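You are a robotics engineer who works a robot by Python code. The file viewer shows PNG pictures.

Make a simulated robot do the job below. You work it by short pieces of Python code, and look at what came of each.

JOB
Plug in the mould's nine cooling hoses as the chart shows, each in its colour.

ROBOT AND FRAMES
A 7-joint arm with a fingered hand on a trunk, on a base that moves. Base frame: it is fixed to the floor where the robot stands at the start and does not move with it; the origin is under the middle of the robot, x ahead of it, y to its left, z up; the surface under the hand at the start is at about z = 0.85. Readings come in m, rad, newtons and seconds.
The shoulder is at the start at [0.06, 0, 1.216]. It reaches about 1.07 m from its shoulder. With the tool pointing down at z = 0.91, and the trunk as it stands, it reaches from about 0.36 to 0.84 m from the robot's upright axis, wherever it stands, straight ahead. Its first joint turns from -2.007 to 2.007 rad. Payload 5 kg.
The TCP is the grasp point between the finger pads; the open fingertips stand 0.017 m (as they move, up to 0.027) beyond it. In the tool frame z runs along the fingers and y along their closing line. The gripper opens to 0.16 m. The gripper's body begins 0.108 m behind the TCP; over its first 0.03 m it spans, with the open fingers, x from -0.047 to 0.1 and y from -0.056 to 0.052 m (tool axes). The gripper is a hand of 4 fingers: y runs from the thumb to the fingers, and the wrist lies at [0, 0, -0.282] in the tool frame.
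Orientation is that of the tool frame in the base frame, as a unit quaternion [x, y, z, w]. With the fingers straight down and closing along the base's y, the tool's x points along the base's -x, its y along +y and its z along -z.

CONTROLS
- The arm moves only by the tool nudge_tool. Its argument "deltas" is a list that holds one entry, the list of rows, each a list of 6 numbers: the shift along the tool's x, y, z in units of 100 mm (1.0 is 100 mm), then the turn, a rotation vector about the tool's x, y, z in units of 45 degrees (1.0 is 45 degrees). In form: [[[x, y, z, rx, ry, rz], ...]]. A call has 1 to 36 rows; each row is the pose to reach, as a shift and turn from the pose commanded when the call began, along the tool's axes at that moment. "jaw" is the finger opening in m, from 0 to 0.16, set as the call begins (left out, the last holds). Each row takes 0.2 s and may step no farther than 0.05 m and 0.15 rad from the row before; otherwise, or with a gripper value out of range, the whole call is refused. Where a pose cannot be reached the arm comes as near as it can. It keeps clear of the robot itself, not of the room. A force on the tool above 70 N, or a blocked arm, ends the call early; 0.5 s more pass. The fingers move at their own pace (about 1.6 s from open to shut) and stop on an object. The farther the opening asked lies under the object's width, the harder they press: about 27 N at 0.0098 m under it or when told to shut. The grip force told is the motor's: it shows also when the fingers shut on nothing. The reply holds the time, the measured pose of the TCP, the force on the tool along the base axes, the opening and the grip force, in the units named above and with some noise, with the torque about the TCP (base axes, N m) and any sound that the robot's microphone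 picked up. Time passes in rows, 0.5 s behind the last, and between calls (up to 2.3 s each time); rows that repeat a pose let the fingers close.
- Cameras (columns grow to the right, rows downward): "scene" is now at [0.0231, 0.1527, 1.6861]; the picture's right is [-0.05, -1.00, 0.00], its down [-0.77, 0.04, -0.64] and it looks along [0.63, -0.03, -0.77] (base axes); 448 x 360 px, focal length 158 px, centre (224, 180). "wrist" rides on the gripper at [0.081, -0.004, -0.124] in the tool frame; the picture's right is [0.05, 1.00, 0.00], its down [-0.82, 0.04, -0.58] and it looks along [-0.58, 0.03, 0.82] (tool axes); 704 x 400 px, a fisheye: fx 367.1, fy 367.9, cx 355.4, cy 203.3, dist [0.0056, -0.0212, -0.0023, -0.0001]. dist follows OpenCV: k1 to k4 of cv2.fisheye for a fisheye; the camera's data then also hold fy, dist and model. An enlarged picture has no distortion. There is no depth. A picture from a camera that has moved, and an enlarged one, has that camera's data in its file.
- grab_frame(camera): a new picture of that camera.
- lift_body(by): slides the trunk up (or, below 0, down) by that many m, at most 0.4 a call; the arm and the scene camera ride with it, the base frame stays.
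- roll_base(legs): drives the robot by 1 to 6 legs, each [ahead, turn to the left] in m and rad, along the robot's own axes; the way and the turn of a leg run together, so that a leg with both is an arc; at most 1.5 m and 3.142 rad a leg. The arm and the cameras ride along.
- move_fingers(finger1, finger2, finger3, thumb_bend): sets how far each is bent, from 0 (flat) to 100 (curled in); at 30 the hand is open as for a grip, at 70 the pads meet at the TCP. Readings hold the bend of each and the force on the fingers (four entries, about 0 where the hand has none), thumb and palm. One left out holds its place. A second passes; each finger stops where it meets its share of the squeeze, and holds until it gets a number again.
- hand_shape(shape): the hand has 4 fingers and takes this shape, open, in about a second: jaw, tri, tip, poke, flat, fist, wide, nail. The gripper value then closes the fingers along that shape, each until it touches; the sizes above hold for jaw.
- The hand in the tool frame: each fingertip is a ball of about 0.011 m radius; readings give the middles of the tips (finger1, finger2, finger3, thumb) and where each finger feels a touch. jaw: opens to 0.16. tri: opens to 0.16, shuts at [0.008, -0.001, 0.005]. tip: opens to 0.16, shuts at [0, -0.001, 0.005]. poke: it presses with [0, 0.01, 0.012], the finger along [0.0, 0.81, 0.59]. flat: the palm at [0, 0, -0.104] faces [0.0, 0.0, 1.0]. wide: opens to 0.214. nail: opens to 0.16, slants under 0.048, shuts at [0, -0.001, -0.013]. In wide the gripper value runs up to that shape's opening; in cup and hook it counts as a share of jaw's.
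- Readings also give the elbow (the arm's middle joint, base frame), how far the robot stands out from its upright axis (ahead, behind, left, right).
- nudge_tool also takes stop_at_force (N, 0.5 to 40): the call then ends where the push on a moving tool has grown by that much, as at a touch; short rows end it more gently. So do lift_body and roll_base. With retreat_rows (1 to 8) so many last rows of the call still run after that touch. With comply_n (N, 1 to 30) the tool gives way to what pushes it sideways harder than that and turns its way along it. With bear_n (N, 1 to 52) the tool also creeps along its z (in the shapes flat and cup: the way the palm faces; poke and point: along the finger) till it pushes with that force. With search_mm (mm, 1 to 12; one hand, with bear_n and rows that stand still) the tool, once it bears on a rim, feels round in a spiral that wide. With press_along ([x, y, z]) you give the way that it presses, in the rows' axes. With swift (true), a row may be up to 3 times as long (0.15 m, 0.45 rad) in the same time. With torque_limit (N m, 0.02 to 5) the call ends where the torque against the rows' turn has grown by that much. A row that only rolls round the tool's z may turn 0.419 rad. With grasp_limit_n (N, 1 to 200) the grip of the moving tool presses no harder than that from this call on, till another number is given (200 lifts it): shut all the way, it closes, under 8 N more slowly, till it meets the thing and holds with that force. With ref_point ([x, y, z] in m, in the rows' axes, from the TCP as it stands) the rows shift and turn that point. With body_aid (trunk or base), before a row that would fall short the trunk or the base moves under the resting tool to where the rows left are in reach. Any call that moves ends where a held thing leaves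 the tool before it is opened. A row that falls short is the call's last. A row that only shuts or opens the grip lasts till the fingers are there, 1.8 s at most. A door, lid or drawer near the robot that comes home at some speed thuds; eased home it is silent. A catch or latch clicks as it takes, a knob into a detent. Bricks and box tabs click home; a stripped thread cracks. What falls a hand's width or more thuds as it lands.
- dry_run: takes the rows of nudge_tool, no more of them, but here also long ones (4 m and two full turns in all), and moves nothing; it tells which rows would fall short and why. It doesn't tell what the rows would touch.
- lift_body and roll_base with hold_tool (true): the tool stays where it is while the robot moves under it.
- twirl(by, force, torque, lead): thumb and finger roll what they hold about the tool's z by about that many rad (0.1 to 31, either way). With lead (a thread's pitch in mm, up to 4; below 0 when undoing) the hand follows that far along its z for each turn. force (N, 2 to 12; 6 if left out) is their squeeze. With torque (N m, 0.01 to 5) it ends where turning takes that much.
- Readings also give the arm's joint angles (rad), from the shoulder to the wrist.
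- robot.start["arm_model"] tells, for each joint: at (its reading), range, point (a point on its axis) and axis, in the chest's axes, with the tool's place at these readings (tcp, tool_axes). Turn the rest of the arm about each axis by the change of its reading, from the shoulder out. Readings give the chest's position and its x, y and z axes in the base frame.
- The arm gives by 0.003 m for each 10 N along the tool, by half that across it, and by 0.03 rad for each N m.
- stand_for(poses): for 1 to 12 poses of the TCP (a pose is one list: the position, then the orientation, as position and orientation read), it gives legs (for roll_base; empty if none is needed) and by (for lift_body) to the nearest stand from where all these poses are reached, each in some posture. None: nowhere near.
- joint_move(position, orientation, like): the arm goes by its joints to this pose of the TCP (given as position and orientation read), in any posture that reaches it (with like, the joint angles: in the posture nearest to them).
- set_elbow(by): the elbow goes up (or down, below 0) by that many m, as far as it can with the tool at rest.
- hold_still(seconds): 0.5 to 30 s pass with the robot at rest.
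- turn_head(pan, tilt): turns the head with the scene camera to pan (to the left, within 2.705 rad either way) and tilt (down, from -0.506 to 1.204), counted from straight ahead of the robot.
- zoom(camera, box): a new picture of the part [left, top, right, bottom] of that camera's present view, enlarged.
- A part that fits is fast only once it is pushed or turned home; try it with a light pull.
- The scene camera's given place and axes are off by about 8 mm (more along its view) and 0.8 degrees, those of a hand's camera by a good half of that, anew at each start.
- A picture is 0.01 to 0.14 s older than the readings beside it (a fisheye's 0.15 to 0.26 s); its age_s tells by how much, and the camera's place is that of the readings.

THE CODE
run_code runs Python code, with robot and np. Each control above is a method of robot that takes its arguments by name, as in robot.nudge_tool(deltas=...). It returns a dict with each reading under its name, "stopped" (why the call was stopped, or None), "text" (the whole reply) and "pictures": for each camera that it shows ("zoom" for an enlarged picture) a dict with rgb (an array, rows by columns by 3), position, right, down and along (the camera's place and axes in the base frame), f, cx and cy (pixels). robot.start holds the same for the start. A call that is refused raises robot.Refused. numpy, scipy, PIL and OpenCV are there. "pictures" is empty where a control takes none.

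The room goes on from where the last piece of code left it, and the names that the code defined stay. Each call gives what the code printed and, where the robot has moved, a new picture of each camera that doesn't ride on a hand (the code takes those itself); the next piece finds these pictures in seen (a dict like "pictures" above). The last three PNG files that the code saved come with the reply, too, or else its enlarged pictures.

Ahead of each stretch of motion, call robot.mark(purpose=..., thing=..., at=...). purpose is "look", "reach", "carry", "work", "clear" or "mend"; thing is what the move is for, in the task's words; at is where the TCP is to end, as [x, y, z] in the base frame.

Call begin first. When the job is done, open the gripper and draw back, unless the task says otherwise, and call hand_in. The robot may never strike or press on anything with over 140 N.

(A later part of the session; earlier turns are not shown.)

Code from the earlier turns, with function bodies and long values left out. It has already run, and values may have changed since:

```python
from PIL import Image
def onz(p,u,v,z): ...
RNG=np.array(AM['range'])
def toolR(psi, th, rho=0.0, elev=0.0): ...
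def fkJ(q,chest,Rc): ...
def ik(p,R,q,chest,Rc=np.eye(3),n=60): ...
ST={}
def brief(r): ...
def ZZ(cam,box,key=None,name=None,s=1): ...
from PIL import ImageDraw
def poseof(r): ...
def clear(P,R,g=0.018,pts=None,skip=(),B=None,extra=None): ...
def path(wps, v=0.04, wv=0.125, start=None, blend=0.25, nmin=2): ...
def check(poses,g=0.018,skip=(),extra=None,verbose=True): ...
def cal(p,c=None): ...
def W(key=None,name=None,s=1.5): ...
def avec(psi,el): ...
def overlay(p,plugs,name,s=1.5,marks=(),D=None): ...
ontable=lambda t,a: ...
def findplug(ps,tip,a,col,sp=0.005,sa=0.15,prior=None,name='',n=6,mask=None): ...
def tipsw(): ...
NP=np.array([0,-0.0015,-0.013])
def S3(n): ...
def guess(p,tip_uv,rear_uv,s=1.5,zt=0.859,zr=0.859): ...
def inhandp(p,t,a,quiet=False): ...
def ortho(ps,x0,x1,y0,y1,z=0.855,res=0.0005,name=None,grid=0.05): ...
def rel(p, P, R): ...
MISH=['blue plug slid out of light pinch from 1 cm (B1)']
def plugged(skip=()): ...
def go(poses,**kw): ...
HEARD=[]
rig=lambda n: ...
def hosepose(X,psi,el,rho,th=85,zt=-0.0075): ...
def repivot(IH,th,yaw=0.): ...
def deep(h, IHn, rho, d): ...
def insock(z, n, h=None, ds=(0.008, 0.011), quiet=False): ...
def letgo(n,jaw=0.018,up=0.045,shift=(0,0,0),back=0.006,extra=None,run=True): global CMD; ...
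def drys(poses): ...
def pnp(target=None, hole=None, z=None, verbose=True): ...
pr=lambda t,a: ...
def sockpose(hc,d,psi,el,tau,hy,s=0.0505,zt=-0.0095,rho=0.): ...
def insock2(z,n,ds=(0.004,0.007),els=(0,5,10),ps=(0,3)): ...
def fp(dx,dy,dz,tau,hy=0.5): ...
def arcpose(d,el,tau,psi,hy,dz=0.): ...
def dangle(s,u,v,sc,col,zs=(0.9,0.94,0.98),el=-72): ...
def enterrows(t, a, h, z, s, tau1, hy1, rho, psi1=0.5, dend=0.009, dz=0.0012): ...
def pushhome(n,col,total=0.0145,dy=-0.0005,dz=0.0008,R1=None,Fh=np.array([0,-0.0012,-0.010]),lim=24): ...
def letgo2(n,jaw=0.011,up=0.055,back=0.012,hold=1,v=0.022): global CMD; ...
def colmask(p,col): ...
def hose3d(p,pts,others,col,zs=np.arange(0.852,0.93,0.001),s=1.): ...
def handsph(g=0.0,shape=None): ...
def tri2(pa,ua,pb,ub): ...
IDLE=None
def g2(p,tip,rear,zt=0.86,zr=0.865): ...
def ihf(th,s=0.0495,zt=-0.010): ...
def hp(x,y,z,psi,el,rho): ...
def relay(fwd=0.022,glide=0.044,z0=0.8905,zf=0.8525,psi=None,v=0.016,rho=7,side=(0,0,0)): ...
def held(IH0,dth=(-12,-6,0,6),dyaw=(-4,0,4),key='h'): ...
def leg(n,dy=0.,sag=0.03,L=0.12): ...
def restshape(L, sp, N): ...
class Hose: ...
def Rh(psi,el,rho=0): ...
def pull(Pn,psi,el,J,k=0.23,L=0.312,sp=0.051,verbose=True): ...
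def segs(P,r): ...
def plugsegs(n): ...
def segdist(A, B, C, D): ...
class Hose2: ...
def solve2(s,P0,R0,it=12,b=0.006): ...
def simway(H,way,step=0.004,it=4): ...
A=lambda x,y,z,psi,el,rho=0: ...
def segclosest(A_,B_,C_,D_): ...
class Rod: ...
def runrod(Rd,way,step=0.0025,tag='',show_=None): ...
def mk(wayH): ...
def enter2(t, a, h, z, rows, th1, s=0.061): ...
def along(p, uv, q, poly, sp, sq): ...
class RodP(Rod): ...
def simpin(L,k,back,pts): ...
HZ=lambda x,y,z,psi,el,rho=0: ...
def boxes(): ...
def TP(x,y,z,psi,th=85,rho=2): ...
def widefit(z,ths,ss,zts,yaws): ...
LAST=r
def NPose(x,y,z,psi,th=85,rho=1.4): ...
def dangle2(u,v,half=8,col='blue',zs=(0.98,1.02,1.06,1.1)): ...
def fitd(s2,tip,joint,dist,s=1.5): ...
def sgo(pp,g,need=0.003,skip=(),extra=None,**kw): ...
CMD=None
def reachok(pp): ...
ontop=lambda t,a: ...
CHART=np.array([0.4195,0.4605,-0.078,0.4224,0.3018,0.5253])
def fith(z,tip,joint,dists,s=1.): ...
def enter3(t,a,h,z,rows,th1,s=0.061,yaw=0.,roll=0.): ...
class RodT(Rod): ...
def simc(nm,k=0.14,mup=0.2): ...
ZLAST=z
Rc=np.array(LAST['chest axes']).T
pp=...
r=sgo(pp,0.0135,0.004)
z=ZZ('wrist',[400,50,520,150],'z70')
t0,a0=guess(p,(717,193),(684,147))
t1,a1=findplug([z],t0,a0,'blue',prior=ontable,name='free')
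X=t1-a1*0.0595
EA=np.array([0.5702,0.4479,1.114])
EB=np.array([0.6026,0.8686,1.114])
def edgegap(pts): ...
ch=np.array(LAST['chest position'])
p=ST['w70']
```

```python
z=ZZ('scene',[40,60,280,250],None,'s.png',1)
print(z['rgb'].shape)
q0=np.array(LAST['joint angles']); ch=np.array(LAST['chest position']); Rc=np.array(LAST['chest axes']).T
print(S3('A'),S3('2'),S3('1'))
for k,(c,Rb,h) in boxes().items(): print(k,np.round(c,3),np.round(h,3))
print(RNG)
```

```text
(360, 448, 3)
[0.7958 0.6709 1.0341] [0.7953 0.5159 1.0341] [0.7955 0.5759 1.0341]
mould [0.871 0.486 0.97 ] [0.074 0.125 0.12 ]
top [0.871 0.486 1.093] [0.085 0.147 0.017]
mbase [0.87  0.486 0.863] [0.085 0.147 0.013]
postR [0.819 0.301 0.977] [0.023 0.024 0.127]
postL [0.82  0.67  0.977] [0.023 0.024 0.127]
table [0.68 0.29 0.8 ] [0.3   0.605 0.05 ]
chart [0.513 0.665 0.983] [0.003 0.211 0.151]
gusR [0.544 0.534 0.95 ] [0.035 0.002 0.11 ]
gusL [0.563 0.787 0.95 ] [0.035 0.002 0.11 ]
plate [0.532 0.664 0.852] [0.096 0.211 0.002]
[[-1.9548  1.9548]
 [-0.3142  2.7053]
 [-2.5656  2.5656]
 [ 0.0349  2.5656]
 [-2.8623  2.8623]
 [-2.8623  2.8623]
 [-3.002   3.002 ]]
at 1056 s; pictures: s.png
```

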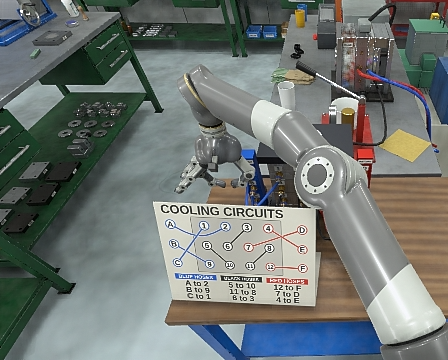

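```python
def nullmove(q,dz,P,R):
    q=q.copy(); z0=fkJ(q,ch,Rc)[3][3][2]; best=(z0,q.copy())
    for it in range(400):
        pp,RR,J,pts=fkJ(q,ch,Rc); n=np.linalg.svd(J)[2][-1]
        za=fkJ(q+n*1e-3,ch,Rc)[3][3][2]-pts[3][2]
        if abs(za)<2e-6 or pts[3][2]>=z0+dz: break
        q=q+n*np.sign(za)*0.01; q,e,pts=ik(P,R,q,ch,Rc)
    return q,pts[3]
P0,R0=CMD
q00,e,pts=ik(P0,R0,q0,ch,Rc); print(np.round(pts,3),e)
for dz in (0,0.02,0.04,0.06,0.1):
    qs,el=nullmove(q00,dz,P0,R0); print('dz',dz,np.round(qs,2),np.round(el,3))
    for psi,th,rho in((45,76,5),(45,78,5),(45,80,5),(42,78,0),(42,78,8),(45,82,5)):
        G=hosepose(X,psi,0,rho,th,-0.010); H=(G[0]+[0,0,0.04],G[1])
        q=qs.copy(); gm=1;em=0
        for P,R in path([H,G],start=CMD,v=0.03):
            q,e,pts=ik(P,R,q,ch,Rc); gm=min(gm,min(edgegap(pts))); em=max(em,e)
        print('   ',psi,th,rho,'TCP',np.round(G[0],4),'gap',edgegap(pts),'min',gm,'err %.4f'%em,np.round(q,2),'elbow',np.round(pts[3],3))
```

```text
[[0.105 0.252 1.099]
 [0.105 0.252 1.199]
 [0.205 0.29  1.245]
 [0.435 0.41  1.33 ]
 [0.54  0.486 1.355]
 [0.715 0.688 1.351]
 [0.712 0.693 1.281]] 0.00016444998955071846
dz 0 [-0.35  1.16  0.92  0.64 -1.33  1.85 -1.36] [0.435 0.41  1.33 ]
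    45 76 5 TCP [0.7129 0.8223 0.8537] gap [0.0072, 0.0429, 0.0267] min 0.0072 err 0.0001 [-0.46  1.51  1.02  0.58 -1.37  1.26 -1.74] elbow [0.435 0.458 1.201]
    45 78 5 TCP [0.7126 0.8221 0.8536] gap [0.0032, 0.0491, 0.0255] min 0.0032 err 0.0001 [-0.53  1.55  1.01  0.43 -1.36  1.36 -1.85] elbow [0.42  0.479 1.187]
    45 80 5 TCP [0.7124 0.8219 0.8535] gap [-0.0077, 0.052, 0.0323] min -0.0077 err 0.0035 [-0.6   1.58  0.96  0.26 -1.32  1.45 -1.96] elbow [0.389 0.514 1.158]
    42 78 0 TCP [0.7133 0.8215 0.8534] gap [0.0004, 0.0299, 0.0365] min 0.0004 err 0.0002 [-0.56  1.53  0.95  0.45 -1.42  1.36 -1.73] elbow [0.414 0.487 1.193]
    42 78 8 TCP [0.7124 0.8225 0.8537] gap [0.0044, 0.0559, 0.021] min 0.0044 err 0.0001 [-0.51  1.55  1.03  0.44 -1.34  1.34 -1.8 ] elbow [0.425 0.472 1.187]
    45 82 5 TCP [0.7121 0.8216 0.8535] gap [0.0118, 0.0476, 0.046] min 0.0118 err 0.0149 [-0.68  1.61  0.63  0.12 -0.99  1.54 -2.07] elbow [0.413 0.49  1.2  ]
dz 0.02 [-0.46  1.08  0.47  0.64 -0.88  1.76 -1.43] [0.415 0.431 1.35 ]
    45 76 5 TCP [0.7129 0.8223 0.8537] gap [0.0132, 0.0429, 0.0532] min 0.0132 err 0.0001 [-0.54  1.43  0.61  0.58 -0.89  1.16 -1.8 ] elbow [0.423 0.475 1.223]
    45 78 5 TCP [0.7126 0.8221 0.8536] gap [0.0092, 0.049, 0.0453] min 0.0092 err 0.0002 [-0.59  1.48  0.6   0.43 -0.9   1.28 -1.89] elbow [0.413 0.489 1.201]
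    45 80 5 TCP [0.7124 0.8219 0.8535] gap [-0.0052, 0.0519, 0.0383] min -0.0052 err 0.0034 [-0.64  1.55  0.56  0.26 -0.89  1.41 -1.99] elbow [0.391 0.512 1.156]
    42 78 0 TCP [0.7133 0.8215 0.8534] gap [0.0043, 0.0299, 0.0573] min 0.0043 err 0.0002 [-0.63  1.46  0.54  0.45 -0.95  1.27 -1.77] elbow [0.405 0.499 1.207]
    42 78 8 TCP [0.7124 0.8225 0.8537] gap [0.0113, 0.0558, 0.0418] min 0.0113 err 0.0002 [-0.57  1.48  0.62  0.45 -0.87  1.27 -1.85] elbow [0.418 0.482 1.202]
    45 82 5 TCP [0.7121 0.8216 0.8535] gap [0.0126, 0.0472, 0.0519] min 0.0126 err 0.0151 [-0.69  1.6   0.49  0.12 -0.85  1.53 -2.07] elbow [0.409 0.494 1.203]
dz 0.04 [-0.6   1.05  0.04  0.64 -0.49  1.74 -1.54] [0.396 0.456 1.358]
    45 76 5 TCP [0.7129 0.8223 0.8537] gap [0.0134, 0.0429, 0.073] min 0.0134 err 0.0001 [-0.65  1.38  0.22  0.58 -0.43  1.12 -1.91] elbow [0.407 0.495 1.235]
    45 78 5 TCP [0.7126 0.8221 0.8536] gap [0.0101, 0.049, 0.0607] min 0.0101 err 0.0002 [-0.67  1.45  0.21  0.43 -0.46  1.25 -1.97] elbow [0.403 0.502 1.207]
    45 80 5 TCP [0.7124 0.8219 0.8535] gap [-0.0046, 0.0517, 0.0439] min -0.0046 err 0.0035 [-0.69  1.53  0.18  0.26 -0.48  1.39 -2.03] elbow [0.394 0.509 1.154]
    42 78 0 TCP [0.7133 0.8215 0.8534] gap [0.0043, 0.0299, 0.0737] min 0.0043 err 0.0002 [-0.71  1.43  0.15  0.45 -0.51  1.23 -1.85] elbow [0.393 0.513 1.213]
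    42 78 8 TCP [0.7124 0.8225 0.8537] gap [0.0125, 0.0558, 0.0578] min 0.0125 err 0.0002 [-0.65  1.44  0.22  0.45 -0.42  1.24 -1.94] elbow [0.407 0.496 1.21 ]
    45 82 5 TCP [0.7121 0.8216 0.8535] gap [-0.0093, 0.0478, 0.0425] min -0.0093 err 0.0143 [-0.65  1.5   0.39  0.33 -0.7   1.4  -1.99] elbow [0.384 0.515 1.136]
dz 0.06 [-0.6   1.05  0.04  0.64 -0.49  1.74 -1.54] [0.396 0.456 1.358]
    45 76 5 TCP [0.7129 0.8223 0.8537] gap [0.0134, 0.0429, 0.073] min 0.0134 err 0.0001 [-0.65  1.38  0.22  0.58 -0.43  1.12 -1.91] elbow [0.407 0.495 1.235]
    45 78 5 TCP [0.7126 0.8221 0.8536] gap [0.0101, 0.049, 0.0607] min 0.0101 err 0.0002 [-0.67  1.45  0.21  0.43 -0.46  1.25 -1.97] elbow [0.403 0.502 1.207]
    45 80 5 TCP [0.7124 0.8219 0.8535] gap [-0.0046, 0.0517, 0.0439] min -0.0046 err 0.0035 [-0.69  1.53  0.18  0.26 -0.48  1.39 -2.03] elbow [0.394 0.509 1.154]
    42 78 0 TCP [0.7133 0.8215 0.8534] gap [0.0043, 0.0299, 0.0737] min 0.0043 err 0.0002 [-0.71  1.43  0.15  0.45 -0.51  1.23 -1.85] elbow [0.393 0.513 1.213]
    42 78 8 TCP [0.7124 0.8225 0.8537] gap [0.0125, 0.0558, 0.0578] min 0.0125 err 0.0002 [-0.65  1.44  0.22  0.45 -0.42  1.24 -1.94] elbow [0.407 0.496 1.21 ]
    45 82 5 TCP [0.7121 0.8216 0.8535] gap [-0.0093, 0.0478, 0.0425] min -0.0093 err 0.0143 [-0.65  1.5   0.39  0.33 -0.7   1.4  -1.99] elbow [0.384 0.515 1.136]
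dz 0.1 [-0.6   1.05  0.04  0.64 -0.49  1.74 -1.54] [0.396 0.456 1.358]
    45 76 5 TCP [0.7129 0.8223 0.8537] gap [0.0134, 0.0429, 0.073] min 0.0134 err 0.0001 [-0.65  1.38  0.22  0.58 -0.43  1.12 -1.91] elbow [0.407 0.495 1.235]
    45 78 5 TCP [0.7126 0.8221 0.8536] gap [0.0101, 0.049, 0.0607] min 0.0101 err 0.0002 [-0.67  1.45  0.21  0.43 -0.46  1.25 -1.97] elbow [0.403 0.502 1.207]
    45 80 5 TCP [0.7124 0.8219 0.8535] gap [-0.0046, 0.0517, 0.0439] min -0.0046 err 0.0035 [-0.69  1.53  0.18  0.26 -0.48  1.39 -2.03] elbow [0.394 0.509 1.154]
    42 78 0 TCP [0.7133 0.8215 0.8534] gap [0.0043, 0.0299, 0.0737] min 0.0043 err 0.0002 [-0.71  1.43  0.15  0.45 -0.51  1.23 -1.85] elbow [0.393 0.513 1.213]
    42 78 8 TCP [0.7124 0.8225 0.8537] gap [0.0125, 0.0558, 0.0578] min 0.0125 err 0.0002 [-0.65  1.44  0.22  0.45 -0.42  1.24 -1.94] elbow [0.407 0.496 1.21 ]
    45 82 5 TCP [0.7121 0.8216 0.8535] gap [-0.0093, 0.0478, 0.0425] min -0.0093 err 0.0143 [-0.65  1.5   0.39  0.33 -0.7   1.4  -1.99] elbow [0.384 0.515 1.136]
at 1056 s; pictures: none, as the robot has not moved
```

```python
import types
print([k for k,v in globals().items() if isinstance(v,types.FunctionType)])
print(IDLE)
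qs,el=nullmove(q00,0.02,P0,R0)
for psi,th,rho in((45,76,5),(45,76,7),(45,77,8),(42,77,7),(48,76,7),(40,78,8)):
    G=hosepose(X,psi,0,rho,th,-0.010); H=(G[0]+[0,0,0.04],G[1])
    q=qs.copy(); em=0
    for P,R in path([H,G],start=CMD,v=0.03): q,e,pts=ik(P,R,q,ch,Rc); em=max(em,e)
    print(psi,th,rho,np.round(G[0],4),edgegap(pts),'%.4f'%em,np.round(q,2))
    print('   open',[c for c in clear(G[0],G[1],0.018,None)[:5]])
    print('   shut',[c for c in clear(G[0],G[1],0.005,None)[:5]], np.round(G[0]+G[1]@np.array([.03,.094,.005]),4))
print(MISH)
```

```text
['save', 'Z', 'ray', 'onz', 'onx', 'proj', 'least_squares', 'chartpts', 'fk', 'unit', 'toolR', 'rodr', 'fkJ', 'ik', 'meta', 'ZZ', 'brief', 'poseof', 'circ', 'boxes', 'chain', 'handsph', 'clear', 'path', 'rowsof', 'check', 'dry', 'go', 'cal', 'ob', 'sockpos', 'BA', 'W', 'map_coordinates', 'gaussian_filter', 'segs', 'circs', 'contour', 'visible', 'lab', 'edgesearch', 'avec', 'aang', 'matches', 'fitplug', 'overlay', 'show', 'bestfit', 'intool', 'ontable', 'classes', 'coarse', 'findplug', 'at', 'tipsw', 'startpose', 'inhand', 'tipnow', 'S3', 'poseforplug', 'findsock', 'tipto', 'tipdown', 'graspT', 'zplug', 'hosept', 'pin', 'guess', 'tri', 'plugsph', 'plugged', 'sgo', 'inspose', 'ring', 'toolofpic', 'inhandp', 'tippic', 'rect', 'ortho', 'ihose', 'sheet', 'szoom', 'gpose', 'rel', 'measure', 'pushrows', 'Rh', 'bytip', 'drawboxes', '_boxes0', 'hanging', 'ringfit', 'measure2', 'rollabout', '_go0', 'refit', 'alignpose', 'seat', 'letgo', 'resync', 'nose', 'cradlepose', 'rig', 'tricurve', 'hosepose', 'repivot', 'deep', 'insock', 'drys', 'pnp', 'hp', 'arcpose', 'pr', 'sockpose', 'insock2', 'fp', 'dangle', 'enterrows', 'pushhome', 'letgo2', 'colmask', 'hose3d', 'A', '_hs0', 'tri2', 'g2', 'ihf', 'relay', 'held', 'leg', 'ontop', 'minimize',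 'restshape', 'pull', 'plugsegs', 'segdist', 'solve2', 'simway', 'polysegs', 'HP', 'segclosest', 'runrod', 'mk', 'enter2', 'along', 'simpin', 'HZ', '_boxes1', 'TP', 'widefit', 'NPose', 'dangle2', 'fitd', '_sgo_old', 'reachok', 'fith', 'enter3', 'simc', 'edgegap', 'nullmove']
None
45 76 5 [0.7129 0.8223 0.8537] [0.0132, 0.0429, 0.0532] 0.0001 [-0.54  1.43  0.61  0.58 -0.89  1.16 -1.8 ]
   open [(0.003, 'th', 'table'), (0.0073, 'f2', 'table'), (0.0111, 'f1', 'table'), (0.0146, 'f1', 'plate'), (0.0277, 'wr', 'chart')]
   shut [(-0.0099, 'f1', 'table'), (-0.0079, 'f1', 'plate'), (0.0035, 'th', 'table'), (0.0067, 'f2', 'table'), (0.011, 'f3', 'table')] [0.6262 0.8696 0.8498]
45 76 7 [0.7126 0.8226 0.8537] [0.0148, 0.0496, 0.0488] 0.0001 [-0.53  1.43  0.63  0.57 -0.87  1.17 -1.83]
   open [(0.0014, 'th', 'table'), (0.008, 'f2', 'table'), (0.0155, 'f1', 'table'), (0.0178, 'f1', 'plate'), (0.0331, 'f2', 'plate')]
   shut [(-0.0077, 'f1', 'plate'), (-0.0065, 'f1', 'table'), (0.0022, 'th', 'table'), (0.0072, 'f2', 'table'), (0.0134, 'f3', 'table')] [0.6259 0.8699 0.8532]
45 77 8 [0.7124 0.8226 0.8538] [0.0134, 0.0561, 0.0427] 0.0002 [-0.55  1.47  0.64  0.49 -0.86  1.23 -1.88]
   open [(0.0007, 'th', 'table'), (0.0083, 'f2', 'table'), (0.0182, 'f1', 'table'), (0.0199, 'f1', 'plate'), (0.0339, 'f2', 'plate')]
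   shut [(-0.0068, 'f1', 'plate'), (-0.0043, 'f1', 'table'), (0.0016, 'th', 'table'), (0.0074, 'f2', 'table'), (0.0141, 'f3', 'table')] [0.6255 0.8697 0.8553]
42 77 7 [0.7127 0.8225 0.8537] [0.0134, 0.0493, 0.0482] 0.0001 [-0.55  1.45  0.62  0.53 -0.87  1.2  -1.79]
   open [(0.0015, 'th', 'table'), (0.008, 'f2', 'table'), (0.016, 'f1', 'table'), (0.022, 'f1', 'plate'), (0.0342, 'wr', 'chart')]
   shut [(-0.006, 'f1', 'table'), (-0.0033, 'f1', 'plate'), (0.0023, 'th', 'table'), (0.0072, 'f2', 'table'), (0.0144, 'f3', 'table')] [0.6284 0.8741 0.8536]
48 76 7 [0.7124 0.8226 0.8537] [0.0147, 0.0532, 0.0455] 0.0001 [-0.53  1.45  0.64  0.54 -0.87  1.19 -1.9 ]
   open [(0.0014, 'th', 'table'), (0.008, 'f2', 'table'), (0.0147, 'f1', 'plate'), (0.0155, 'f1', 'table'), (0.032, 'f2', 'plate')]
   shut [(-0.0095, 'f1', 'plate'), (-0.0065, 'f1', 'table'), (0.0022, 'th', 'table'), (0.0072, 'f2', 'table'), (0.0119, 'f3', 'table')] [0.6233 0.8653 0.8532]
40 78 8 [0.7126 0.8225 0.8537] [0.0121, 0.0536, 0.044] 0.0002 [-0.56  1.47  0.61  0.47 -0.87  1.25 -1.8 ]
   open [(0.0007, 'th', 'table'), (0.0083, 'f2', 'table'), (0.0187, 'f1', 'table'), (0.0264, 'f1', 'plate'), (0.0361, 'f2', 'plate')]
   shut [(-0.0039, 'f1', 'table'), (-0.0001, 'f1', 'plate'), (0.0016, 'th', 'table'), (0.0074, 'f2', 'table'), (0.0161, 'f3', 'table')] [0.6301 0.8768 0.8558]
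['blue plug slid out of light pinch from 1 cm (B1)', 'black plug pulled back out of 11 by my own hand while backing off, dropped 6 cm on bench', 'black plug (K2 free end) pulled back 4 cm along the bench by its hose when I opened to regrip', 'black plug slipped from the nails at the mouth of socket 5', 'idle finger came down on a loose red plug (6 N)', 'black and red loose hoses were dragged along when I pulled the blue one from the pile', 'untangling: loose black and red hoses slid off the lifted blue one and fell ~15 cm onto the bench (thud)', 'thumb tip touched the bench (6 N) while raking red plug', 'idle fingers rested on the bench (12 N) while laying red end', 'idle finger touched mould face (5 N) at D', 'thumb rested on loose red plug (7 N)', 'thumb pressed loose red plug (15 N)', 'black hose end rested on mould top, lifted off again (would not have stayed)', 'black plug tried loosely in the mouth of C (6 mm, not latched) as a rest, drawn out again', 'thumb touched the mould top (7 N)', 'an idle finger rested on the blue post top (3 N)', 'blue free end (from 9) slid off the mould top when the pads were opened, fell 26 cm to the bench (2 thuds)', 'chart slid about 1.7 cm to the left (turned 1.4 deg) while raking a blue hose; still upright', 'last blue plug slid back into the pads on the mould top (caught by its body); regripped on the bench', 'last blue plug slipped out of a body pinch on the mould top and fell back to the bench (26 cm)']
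at 1056 s; pictures: none, as the robot has not moved
```

```python
G=hosepose(X,41,0,7,77,-0.010); H=(G[0]+[0,0,0.028],G[1])
robot.mark(purpose='reach',thing='last blue hose end (from A)',at=[float(x) for x in G[0]])
Pc,Rc_=CMD
r=robot.set_elbow(by=0.02); LAST=r; brief(r); print(r['elbow'],r['joint angles'])
q=np.array(LAST['joint angles']); ch=np.array(LAST['chest position']); Rc=np.array(LAST['chest axes']).T
pp=path([NPose(0.708,0.775,1.04,18,85,4),(G[0]+[0,-0.005,0.09],G[1]),H],start=poseof(LAST),v=0.035)
gm=1
for P,R in pp: q,e,pts=ik(P,R,q,ch,Rc); gm=min(gm,min(edgegap(pts)))
print(len(pp),gm,reachok(pp)); check(pp,0.02,(),plugged())
```

```text
t 1057.0 pos [0.7015, 0.709, 1.0705] F [0.9, -0.6, -0.8] T [-0.03, 0.0, -0.02] gap 0.0134 gf 0.0 q [-0.414, 1.094, 0.635, 0.665, -1.03, 1.768, -1.384] stopped None
[0.422, 0.4197, 1.3463] [-0.414, 1.094, 0.635, 0.665, -1.03, 1.768, -1.384]
9 0.035 every row is in reach
9 rows; ik err 0.0002 q [-0.51  1.42  0.75  0.58 -1.04  1.25 -1.74] 
  clear: [(0.0095, ('cam', 'chart'), 3), (0.0166, ('fore', 'chart'), 8), (0.0294, ('th', 'table'), 8), (0.036, ('f1', 'chart'), 2), (0.0361, ('f2', 'table'), 8), (0.0361, ('th', 'pA'), 1)]
at 1057 s; pictures: scene
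```

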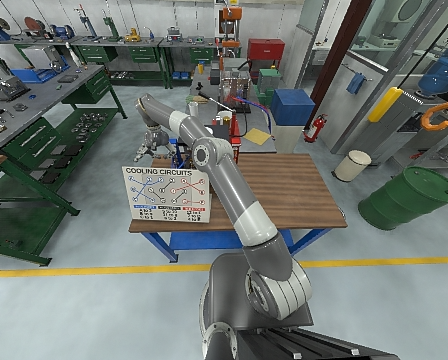

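```python
CMD=None
pp=path([NPose(0.717,0.775,1.04,18,86,4),(G[0]+[0.006,-0.012,0.10],toolR(36,80,6)),H],start=poseof(LAST),v=0.035)
q=np.array(LAST['joint angles']); gm=1
for P,R in pp: q,e,pts=ik(P,R,q,ch,Rc); gm=min(gm,min(edgegap(pts)))
print(len(pp),gm)
r=sgo(pp,0.02,0.008,jaw=0.018)
if r:
    p=W('w71','w.png'); z=ZZ('wrist',[250,100,470,330],'z71','z.png')
    print(r['elbow'],edgegap(fkJ(np.array(r['joint angles']),np.array(r['chest position']),Rc)[3]))
```

```text
9 0.0352
9 rows; ik err 0.0002 q [-0.51  1.41  0.74  0.57 -1.02  1.24 -1.74] 
  clear: [(0.0167, ('fore', 'chart'), 8), (0.0192, ('cam', 'chart'), 3), (0.0294, ('th', 'table'), 8), (0.0333, ('th', 'pA'), 1), (0.0361, ('f2', 'table'), 8), (0.0417, ('wr', 'chart'), 8)]
t 1059.3 pos [0.7133, 0.8234, 0.8831] F [0.0, 0.9, 0.3] T [0.0, 0.01, -0.01] gap 0.0173 gf 0.0 q [-0.522, 1.391, 0.665, 0.59, -0.932, 1.218, -1.745] stopped None
  > joints allow a turn about the tool's z of: [4.887, -1.222]
  err mm [0.6 0.9 1.4] deg 0.26
[0.4257, 0.4674, 1.2331] [0.036, 0.0502, 0.0663]
at 1059 s; pictures: scene, w.png, z.png
```

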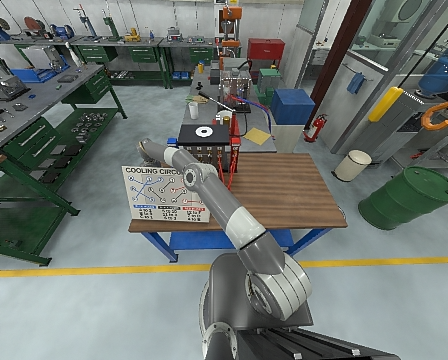

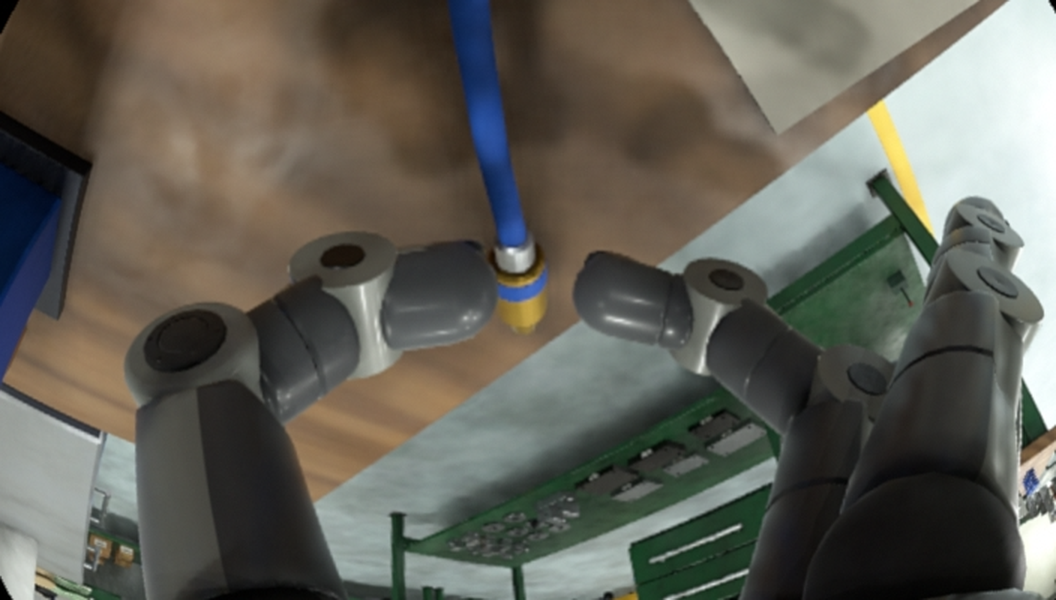

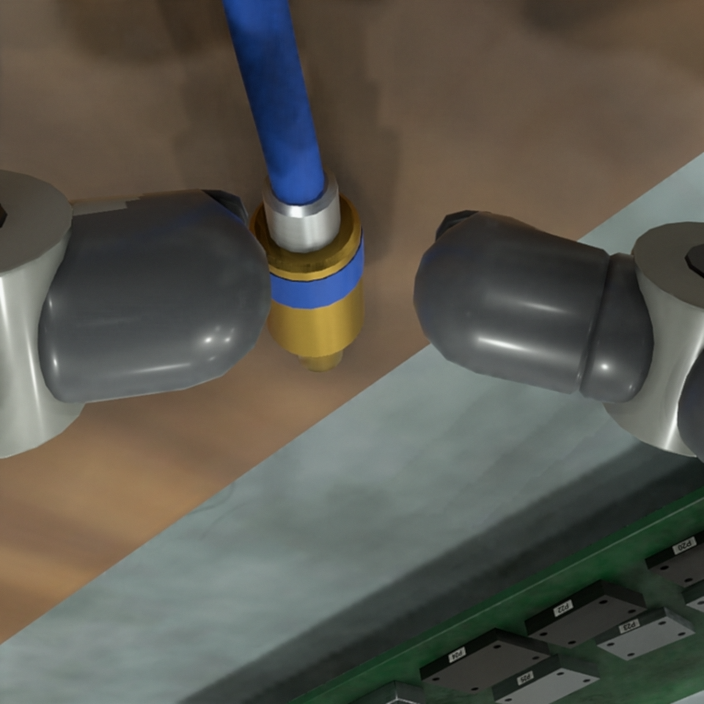

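```python
z=ST['z71']
for pri,nm in((None,'free'),(lambda t,a:[(t[2]-a[2]*.016-0.850-0.009)/.0007],'rest')):
    t,a=findplug([z],t1,a1,'blue',prior=pri,name=nm)
    print(' X',np.round(t-a*0.0595,4))
t2,a2=findplug([z,ST['w70']],t1,a1,'blue',name='two')
print(' X',np.round(t2-a2*0.0595,4))
overlay(z,[(t,a)],'o.png',1,marks=[t-a*0.0595,t-a*0.052]);
tipsw()
```

```text
free tip [0.7522 0.8607 0.8564] psi 47.9 el -8.0 inl (102, 434)
 X [0.7127 0.817  0.8647]
rest tip [0.7521 0.8606 0.8564] psi 47.9 el -8.0 inl (101, 434)
 X [0.7126 0.8169 0.8648]
two tip [0.7517 0.8601 0.8569] psi 47.9 el -8.2 inl (179, 802)
 X [0.7122 0.8164 0.8654]
[[0.0299, 0.1252, -0.0147], [0.0, 0.0202, -0.0114], [-0.0297, 0.1255, -0.0151], [-0.0005, -0.0225, -0.0143]] [0.1, 0.0, 0.0, 0.0, 0.1, 0.0] z [0.906, 0.8966, 0.92, 0.8942]
at 1059 s; pictures: o.png
```

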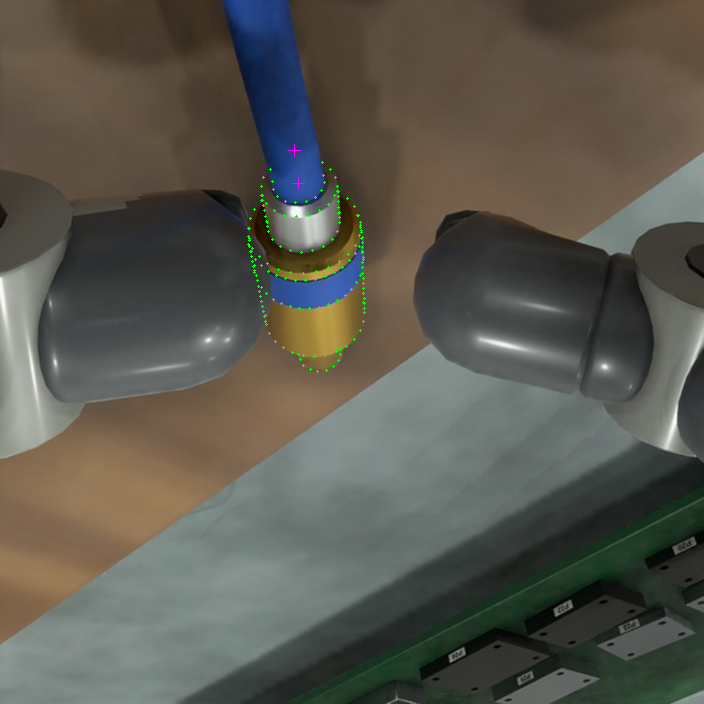

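```python
X=t-a*0.0595+np.array([0.0003,-0.0003,0])
G=rel(z,*hosepose(X,42,0,7,77,-0.0108)); print(G[0])
pp=path([G],start=CMD,v=0.012)
q=np.array(LAST['joint angles']); gm=1
for P,R in pp: q,e,pts=ik(P,R,q,ch,Rc); gm=min(gm,min(edgegap(pts)))
print(len(pp),gm)
r=sgo(pp,0.0173,-0.001,skip=(('fore','chart'),),exact=True)
if r:
    tipsw(); z=ZZ('wrist',[280,150,430,330],'z72')
    t,a=findplug([z],t,a,'blue',sp=0.002,name='at grip'); inhandp(z,t,a); overlay(z,[(t,a)],'o.png',1)
    print(edgegap(fkJ(np.array(r['joint angles']),np.array(r['chest position']),Rc)[3]))
```

```text
[0.7144 0.8204 0.8556]
4 0.0155
4 rows; ik err 0.0001 q [-0.53  1.44  0.67  0.54 -0.93  1.21 -1.78] 
  clear: [(0.0034, ('th', 'table'), 3), (0.0098, ('f2', 'table'), 3), (0.0179, ('f1', 'table'), 3), (0.0221, ('f1', 'plate'), 3), (0.0363, ('wr', 'chart'), 3), (0.0372, ('f2', 'plate'), 3)]
t 1060.4 pos [0.714, 0.8199, 0.8535] F [0.4, 0.2, -0.1] T [0.02, -0.04, 0.02] gap 0.0173 gf 0.2 q [-0.529, 1.443, 0.665, 0.545, -0.925, 1.206, -1.784] stopped None
  > joints allow a turn about the tool's z of: [4.887, -1.222]
  err mm [-0.4 -0.5 -2.1] deg 0.26
[[0.0299, 0.1252, -0.0147], [0.0, 0.0202, -0.0114], [-0.0297, 0.1255, -0.0151], [-0.0005, -0.0225, -0.0143]] [0.0, 0.1, 0.1, 0.0, 0.1, 0.0] z [0.8765, 0.867, 0.8904, 0.8646]
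at grip tip [0.7535 0.8616 0.8537] psi 47.8 el -8.2 inl (107, 380)
  in hand: s 0.0607 off [0.0021 0.0006 0.0051] theta 67.9 yaw 4.6 tip [-0.0539  0.004   0.0149]
[0.016, 0.0526, 0.0457]
at 1060 s; pictures: scene, o.png
```

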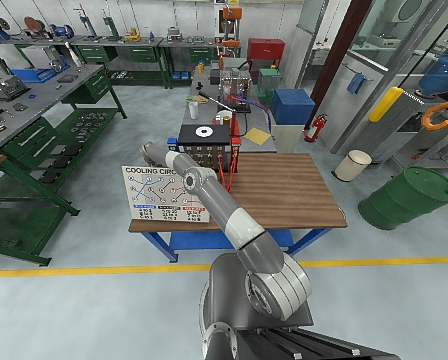

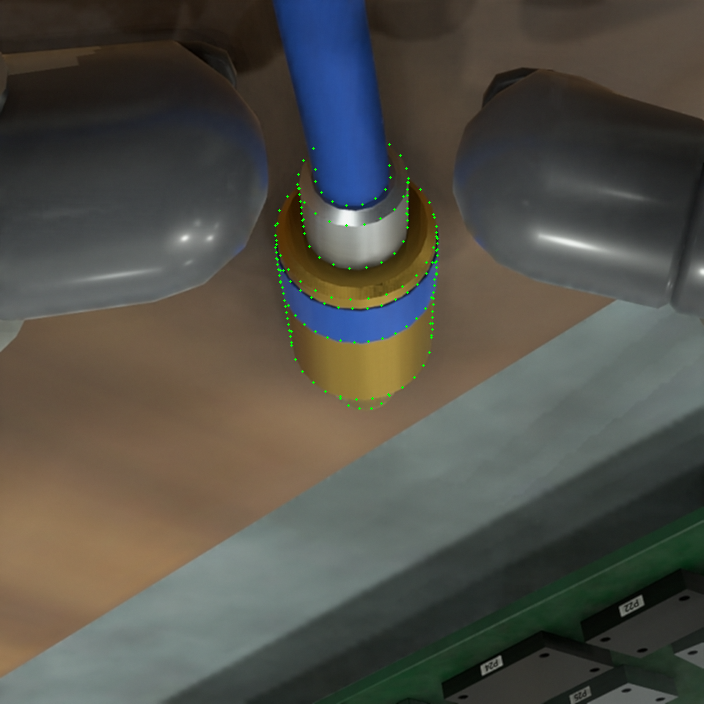

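```python
Pg,Rg=CMD; fw=avec(np.radians(42),0); Pg=Pg+fw*0.0006-[0,0,0.001]
robot.mark(purpose='carry',thing='last blue plug to socket 2',at=[0.725,0.516,1.025])
pp=[(Pg,Rg)]*3+path([(Pg+[-0.001,-0.006,0.035],toolR(38,78,6))],start=(Pg,Rg),v=0.014)
r=go(pp,jaw=0.0,exact=True); tipsw()
z,t,a,IH=held(ihf(66,0.060,-0.009),dyaw=(-3,1,5)); p=W('w73','w.png')
```

```text
t 1062.5 pos [0.7147, 0.8144, 0.8894] F [0.4, -0.1, -0.9] T [0.03, 0.01, 0.01] gap 0.0006 gf 22.5 q [-0.531, 1.374, 0.634, 0.586, -0.93, 1.251, -1.709] stopped None
  > touch: [-, [-0.0065, 0.0035, -0.0051], -, [-0.0065, -0.0051, -0.0022]]
  > joints allow a turn about the tool's z of: [4.887, -1.222]
  err mm [ 0.9 -0.4 -0.2] deg 0.25
[[0.03, 0.1037, 0.0011], [-0.0001, 0.01, -0.0119], [-0.0305, 0.1013, 0.0011], [0.0002, -0.0129, -0.0143]] [0.0, 0.9, 0.1, 0.0, 1.5, 0.0] z [0.8932, 0.9021, 0.9056, 0.9019]
held tip [0.7523 0.8446 0.8652] psi 39.5 el -35.6 inl 27
  in hand: s 0.0624 off [-0.0002  0.003  -0.    ] theta 42.3 yaw -2.3 tip [-0.0422 -0.001   0.0331]
at 1062 s; pictures: scene, o.png, w.png
```

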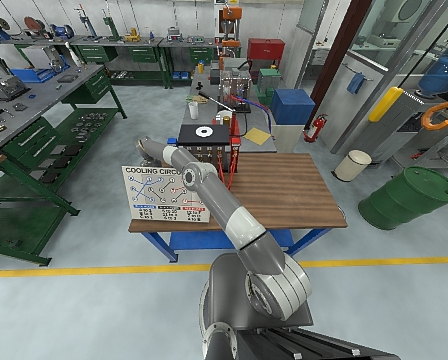

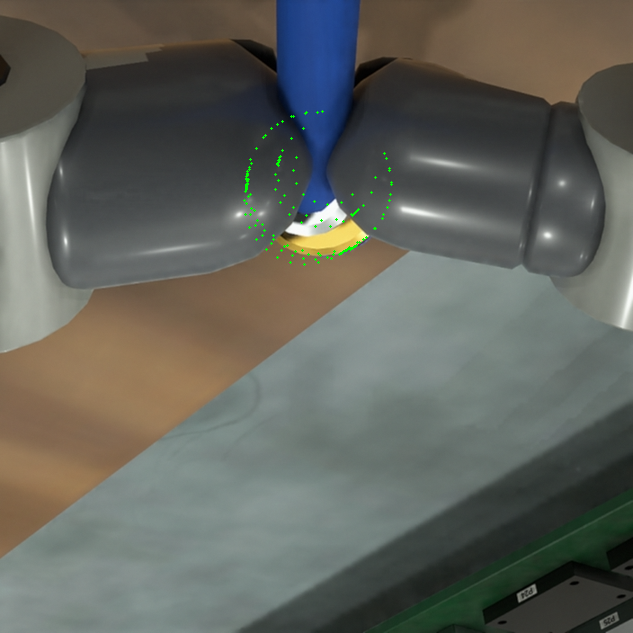

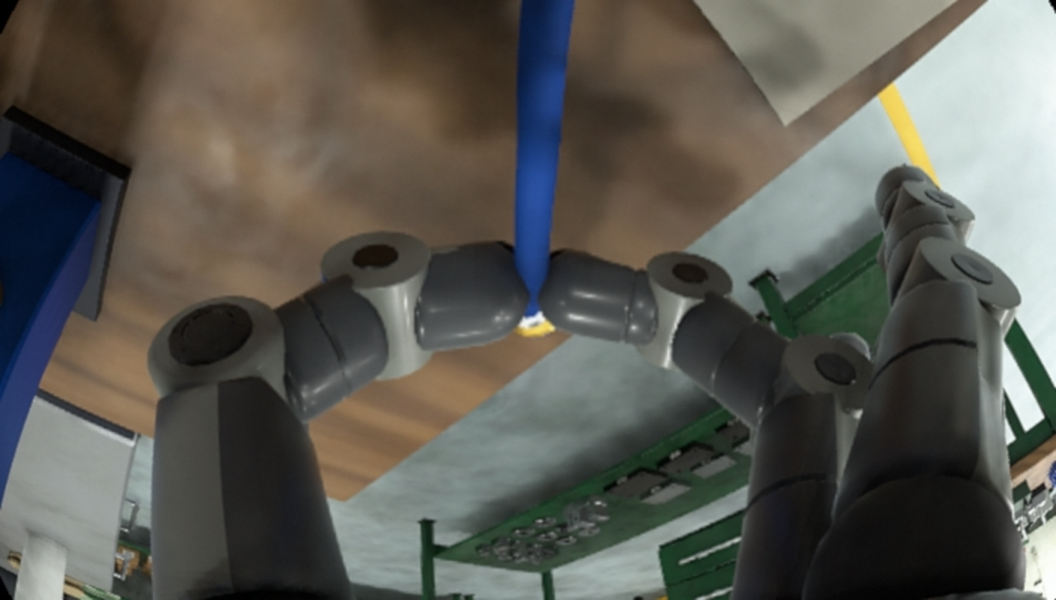

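```python
ks=list(ST.keys()); print(len(ks),ks[-60:])
p=ST['w73']; q_=cal(p)
print('plate corner',onz(q_,786/1.5,125/1.5,0.853),'edge',onz(q_,1000/1.5,2/1.5,0.85),onz(q_,700/1.5,238/1.5,0.85),onz(q_,345/1.5,498/1.5,0.85))
p=ST['w71']; q_=cal(p)
print('plate corner',onz(q_,780/1.5,133/1.5,0.853),'edge',onz(q_,1003/1.5,2/1.5,0.85),onz(q_,690/1.5,245/1.5,0.85))
print(ST['w73']['meta'])
```

```text
553 ['pz12', 'pz13', 'pz14', 'pz15', 'pz16', 'pz17', 'pz18', 'pz19', 'pz20', 'pz21', 'd12', 'd13', 'z19', 'z20', 'z21', 'w22', 'd14', 'd15', 'w25', 'w26', 'w30', 'w31', 'z31', 'w32', 'z32', 'w33', 'z33', 'd16', 'd17', 'z40', 'z41', 'z42', 'w43', 'w45', 'w46', 'w47', 'z47', 'z48', 'z49', 'w52', 'w54', 'd18', 'w55', 'd19', 'd20', 'd21', 'w58', 'w59', 'd22', 'w60', 'z60', 'w62', 'w63', 'w65', 'w66', 'd23', 'w70', 'z70', 'z71', 'w73']
plate corner [0.6428 0.8629 0.853 ] edge [0.5389 0.8868 0.85  ] [0.6937 0.8814 0.85  ] [0.9753 0.8769 0.85  ]
plate corner [0.6402 0.8631 0.853 ] edge [0.536  0.8807 0.85  ] [0.6891 0.8828 0.85  ]
{'position': [0.7147, 0.8144, 0.8894], 'orientation': [-0.319, 0.94, 0.085, 0.082], 'chest position': [0.0455, 0.2522, 1.1965], 'chest axes': [[1.0, 0.0084, -0.0001], [-0.0084, 1.0, -0.0004], [0.0001, 0.0004, 1.0]], 'head pan, tilt': [-0.047, 0.883], 'robot x, y, heading': [0.0428, 0.257, 0.009], 'joint angles': [-0.531, 1.374, 0.634, 0.586, -0.93, 1.251, -1.709]}
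at 1062 s; pictures: none, as the robot has not moved
```

```python
ks=[k for k in ST if isinstance(ST[k],dict) and ST[k].get('cam')=='wrist' and ST[k]['rgb'].shape[0]>=600][-24:]
ims=[]
for k in ks:
    im=Image.fromarray(ST[k]['rgb']).resize((250,250)); P,R=poseof(ST[k]['meta']); ImageDraw.Draw(im).text((3,3),'%s %.3f %.3f %.4f'%(k,*P),fill='yellow'); ims.append(np.array(im))
Image.fromarray(np.vstack([np.hstack(ims[i*6:i*6+6]) for i in range(4)])).save('m.png')
```

```text
at 1062 s; pictures: m.png
```

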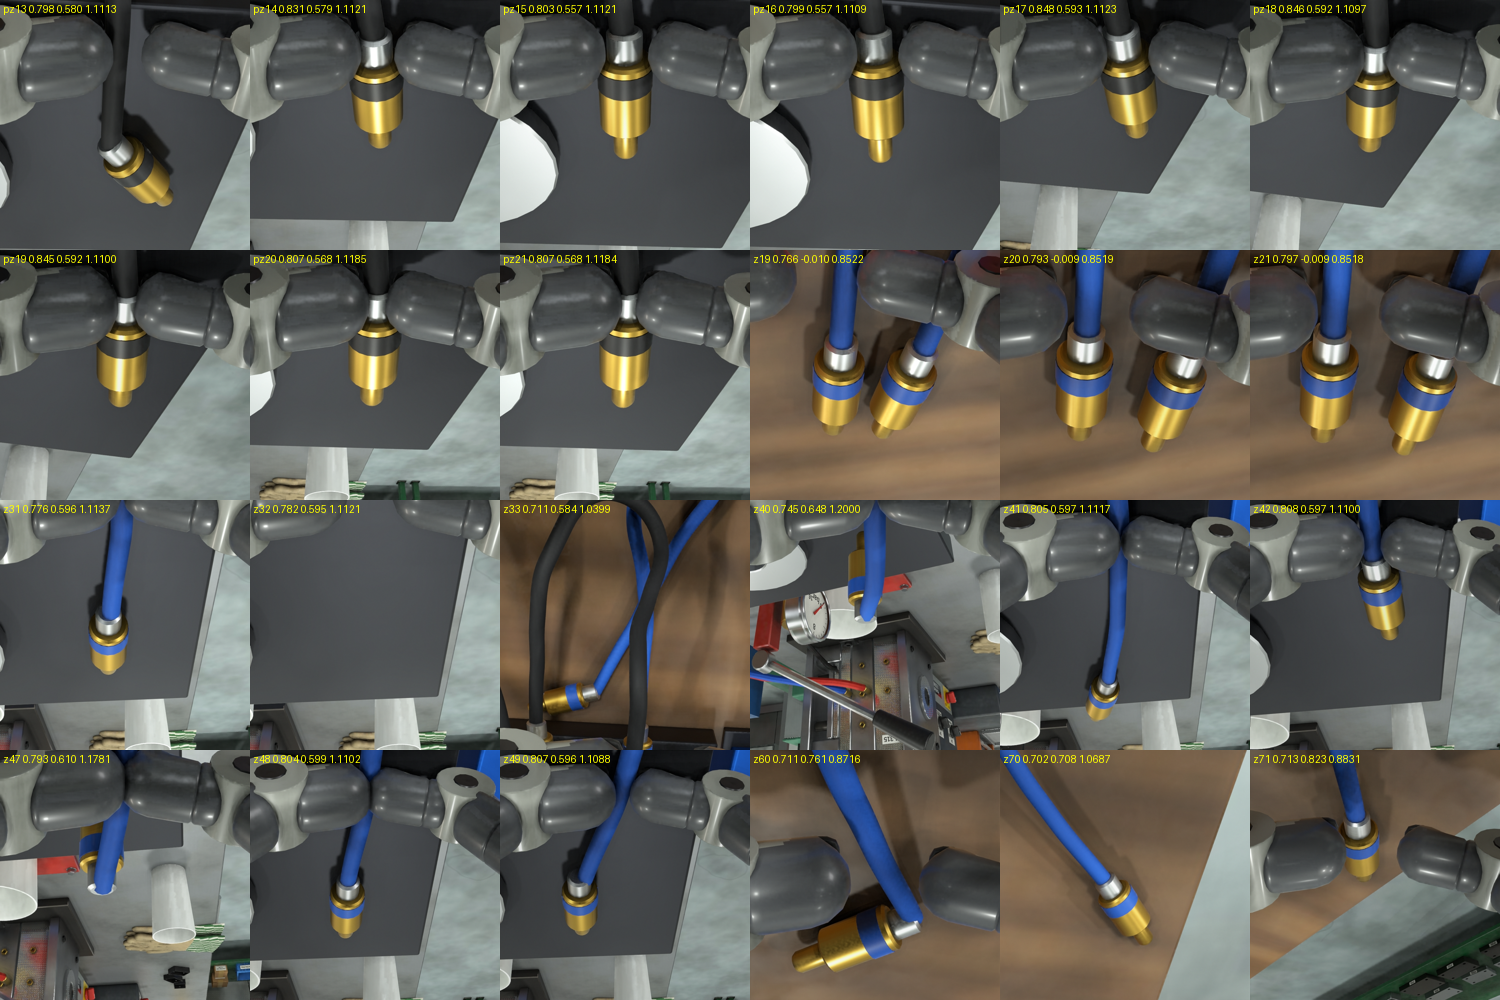

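```python
ks=[k for k in ST if isinstance(ST[k],dict) and ST[k].get('cam')=='wrist' and 'meta' in ST[k]]
print(len(ks))
sel=[k for k in ks if ST[k]['rgb'].shape[0]>=600]
print([(k,np.round(ST[k]['meta']['position'],3).tolist()) for k in sel[-90:-24]])
for k in('ZLAST',):
    print(ZLAST['meta']['position'])
Image.fromarray(ZLAST['rgb']).save('zl.png')
```

```text
410
[('z176', [0.691, 0.004, 0.868]), ('z177', [0.691, 0.004, 0.868]), ('v1z', [0.6, 0.232, 0.975]), ('v2z', [0.626, 0.278, 0.87]), ('v3z', [0.598, 0.222, 0.869]), ('v4z', [0.593, 0.232, 0.875]), ('v6z', [0.623, 0.28, 0.904]), ('v11z', [0.624, 0.265, 0.855]), ('v12z', [0.632, 0.204, 0.85]), ('g1', [0.657, 0.255, 0.847]), ('v14z', [0.643, 0.207, 0.851]), ('v15z', [0.654, 0.252, 0.85]), ('g2', [0.648, 0.254, 0.878]), ('g3', [0.649, 0.247, 0.848]), ('g4', [0.649, 0.246, 0.848]), ('g5', [0.647, 0.247, 0.872]), ('g6', [0.644, 0.243, 0.887]), ('a1z', [0.59, -0.06, 1.021]), ('a1k', [0.59, -0.06, 1.021]), ('a2z', [0.598, -0.111, 0.888]), ('a3', [0.594, -0.11, 0.864]), ('a5', [0.592, -0.113, 0.861]), ('a6', [0.594, -0.072, 0.94]), ('a9z', [0.565, 0.007, 0.889]), ('a9o', [0.565, 0.007, 0.889]), ('b1', [0.573, 0.001, 0.849]), ('b3', [0.567, -0.004, 0.847]), ('b4', [0.57, -0.003, 0.903]), ('b6', [0.566, -0.005, 0.855]), ('b8', [0.57, -0.004, 0.849]), ('b9', [0.571, -0.0, 0.85]), ('b10', [0.571, -0.004, 0.887]), ('c1', [0.639, -0.004, 1.342]), ('c3', [0.614, 0.22, 1.141]), ('c5', [0.703, 0.225, 0.977]), ('c6', [0.668, 0.234, 0.995]), ('e1', [0.72, 0.313, 0.973]), ('e2', [0.745, 0.312, 0.973]), ('e3', [0.752, 0.312, 0.974]), ('f1z', [0.678, 0.152, 0.883]), ('f2', [0.674, 0.154, 0.85]), ('f3', [0.665, 0.173, 0.853]), ('f4', [0.666, 0.166, 0.848]), ('f5', [0.675, 0.161, 0.849]), ('h', [0.715, 0.814, 0.889]), ('h1', [0.719, 0.399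, 1.025]), ('h2', [0.744, 0.396, 1.027]), ('h3', [0.756, 0.398, 1.026]), ('k3', [0.634, -0.184, 0.922]), ('k3b', [0.629, -0.177, 0.868]), ('k3c', [0.626, -0.178, 0.85]), ('f0', [0.778, 0.515, 1.199]), ('y0', [0.719, 0.671, 0.907]), ('pk', [0.745, 0.671, 0.906]), ('pz', [0.665, 0.414, 1.025]), ('pz2', [0.67, 0.411, 0.999]), ('pz3', [0.67, 0.411, 0.999]), ('pz4', [0.669, 0.411, 1.022]), ('pz5', [0.766, 0.564, 1.14]), ('pz6', [0.798, 0.572, 1.112]), ('pz7', [0.798, 0.572, 1.112]), ('pz8', [0.8, 0.573, 1.112]), ('pz9', [0.8, 0.573, 1.112]), ('pz10', [0.824, 0.579, 1.115]), ('pz11', [0.798, 0.579, 1.111]), ('pz12', [0.798, 0.58, 1.111])]
[0.753, 0.6736, 1.0226]
at 1062 s; pictures: zl.png
```

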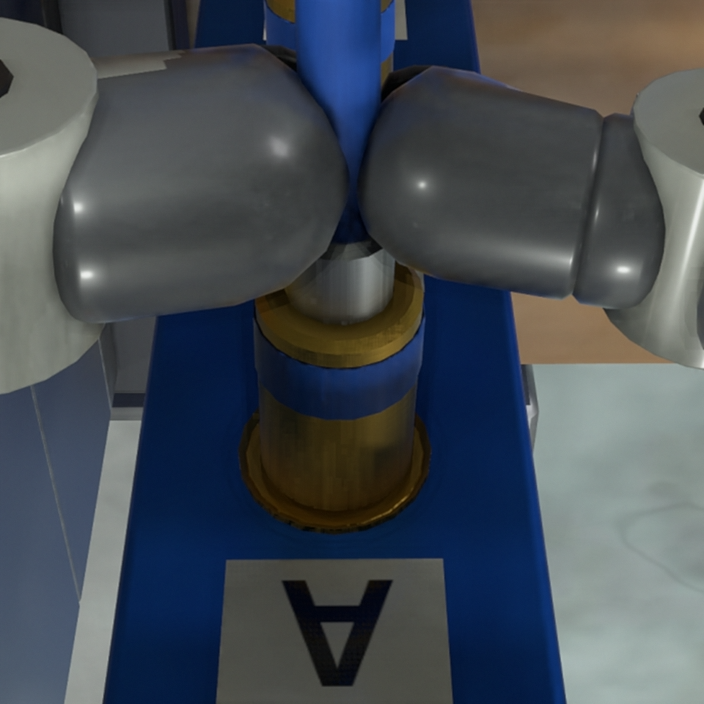

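```python
MISH.append('last blue hose gripped too shallow on the bench, laid back and regripped')
Pc,Rc0=CMD; fw=avec(np.radians(39),0)
Pl=np.r_[(Pc-fw*0.009)[:2],0.8635]; Rl=toolR(39,79,8.5)
robot.mark(purpose='mend',thing='last blue hose end: grip deeper',at=[float(Pl[0]),float(Pl[1]),0.851])
pp=path([(np.r_[(Pc-fw*0.005)[:2],0.879],toolR(38.5,78.5,7.5)),(Pl,Rl)],start=CMD,v=0.009,blend=0.1)
q=np.array(LAST['joint angles']); ch=np.array(LAST['chest position']); gm=1
for P,R in pp+[(np.r_[Pl[:2],0.850],toolR(39,79,6))]: q,e,pts=ik(P,R,q,ch,Rc); gm=min(gm,min(edgegap(pts)))
print(len(pp),gm,e)
r=sgo(pp,0.001,-0.001,skip=(('fore','chart'),),exact=True,stop_at_force=8)
if r:
    tipsw(); z=ZZ('wrist',[280,150,430,330],'z74','z.png')
```

```text
5 0.0147 1.0039557349110245e-05
5 rows; ik err 0.0001 q [-0.5   1.4   0.66  0.63 -0.91  1.21 -1.72] 
  clear: [(0.0042, ('f1', 'plate'), 4), (0.0072, ('f1', 'table'), 4), (0.0114, ('th', 'table'), 4), (0.0171, ('f2', 'table'), 4), (0.0191, ('f3', 'table'), 4), (0.0373, ('f1', 'gusL'), 4)]
t 1064.0 pos [0.7078, 0.81, 0.8629] F [-0.2, 0.0, -0.7] T [0.02, 0.03, 0.0] gap 0.0001 gf 26.7 q [-0.499, 1.4, 0.656, 0.618, -0.902, 1.213, -1.726] stopped None
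  > touch: [-, [-0.007, 0.0046, -0.0084], -, [-0.0077, -0.0061, -0.0054]]
  > joints allow a turn about the tool's z of: [4.887, -1.222]
  err mm [ 1.   0.8 -0.6] deg 0.23
[[0.0289, 0.0948, 0.0037], [-0.0001, 0.01, -0.0119], [-0.0302, 0.0945, 0.0038], [0.0002, -0.0129, -0.0143]] [0.0, 0.5, 0.1, 0.0, 0.5, 0.1] z [0.8679, 0.876, 0.879, 0.8748]
at 1064 s; pictures: scene, z.png
```

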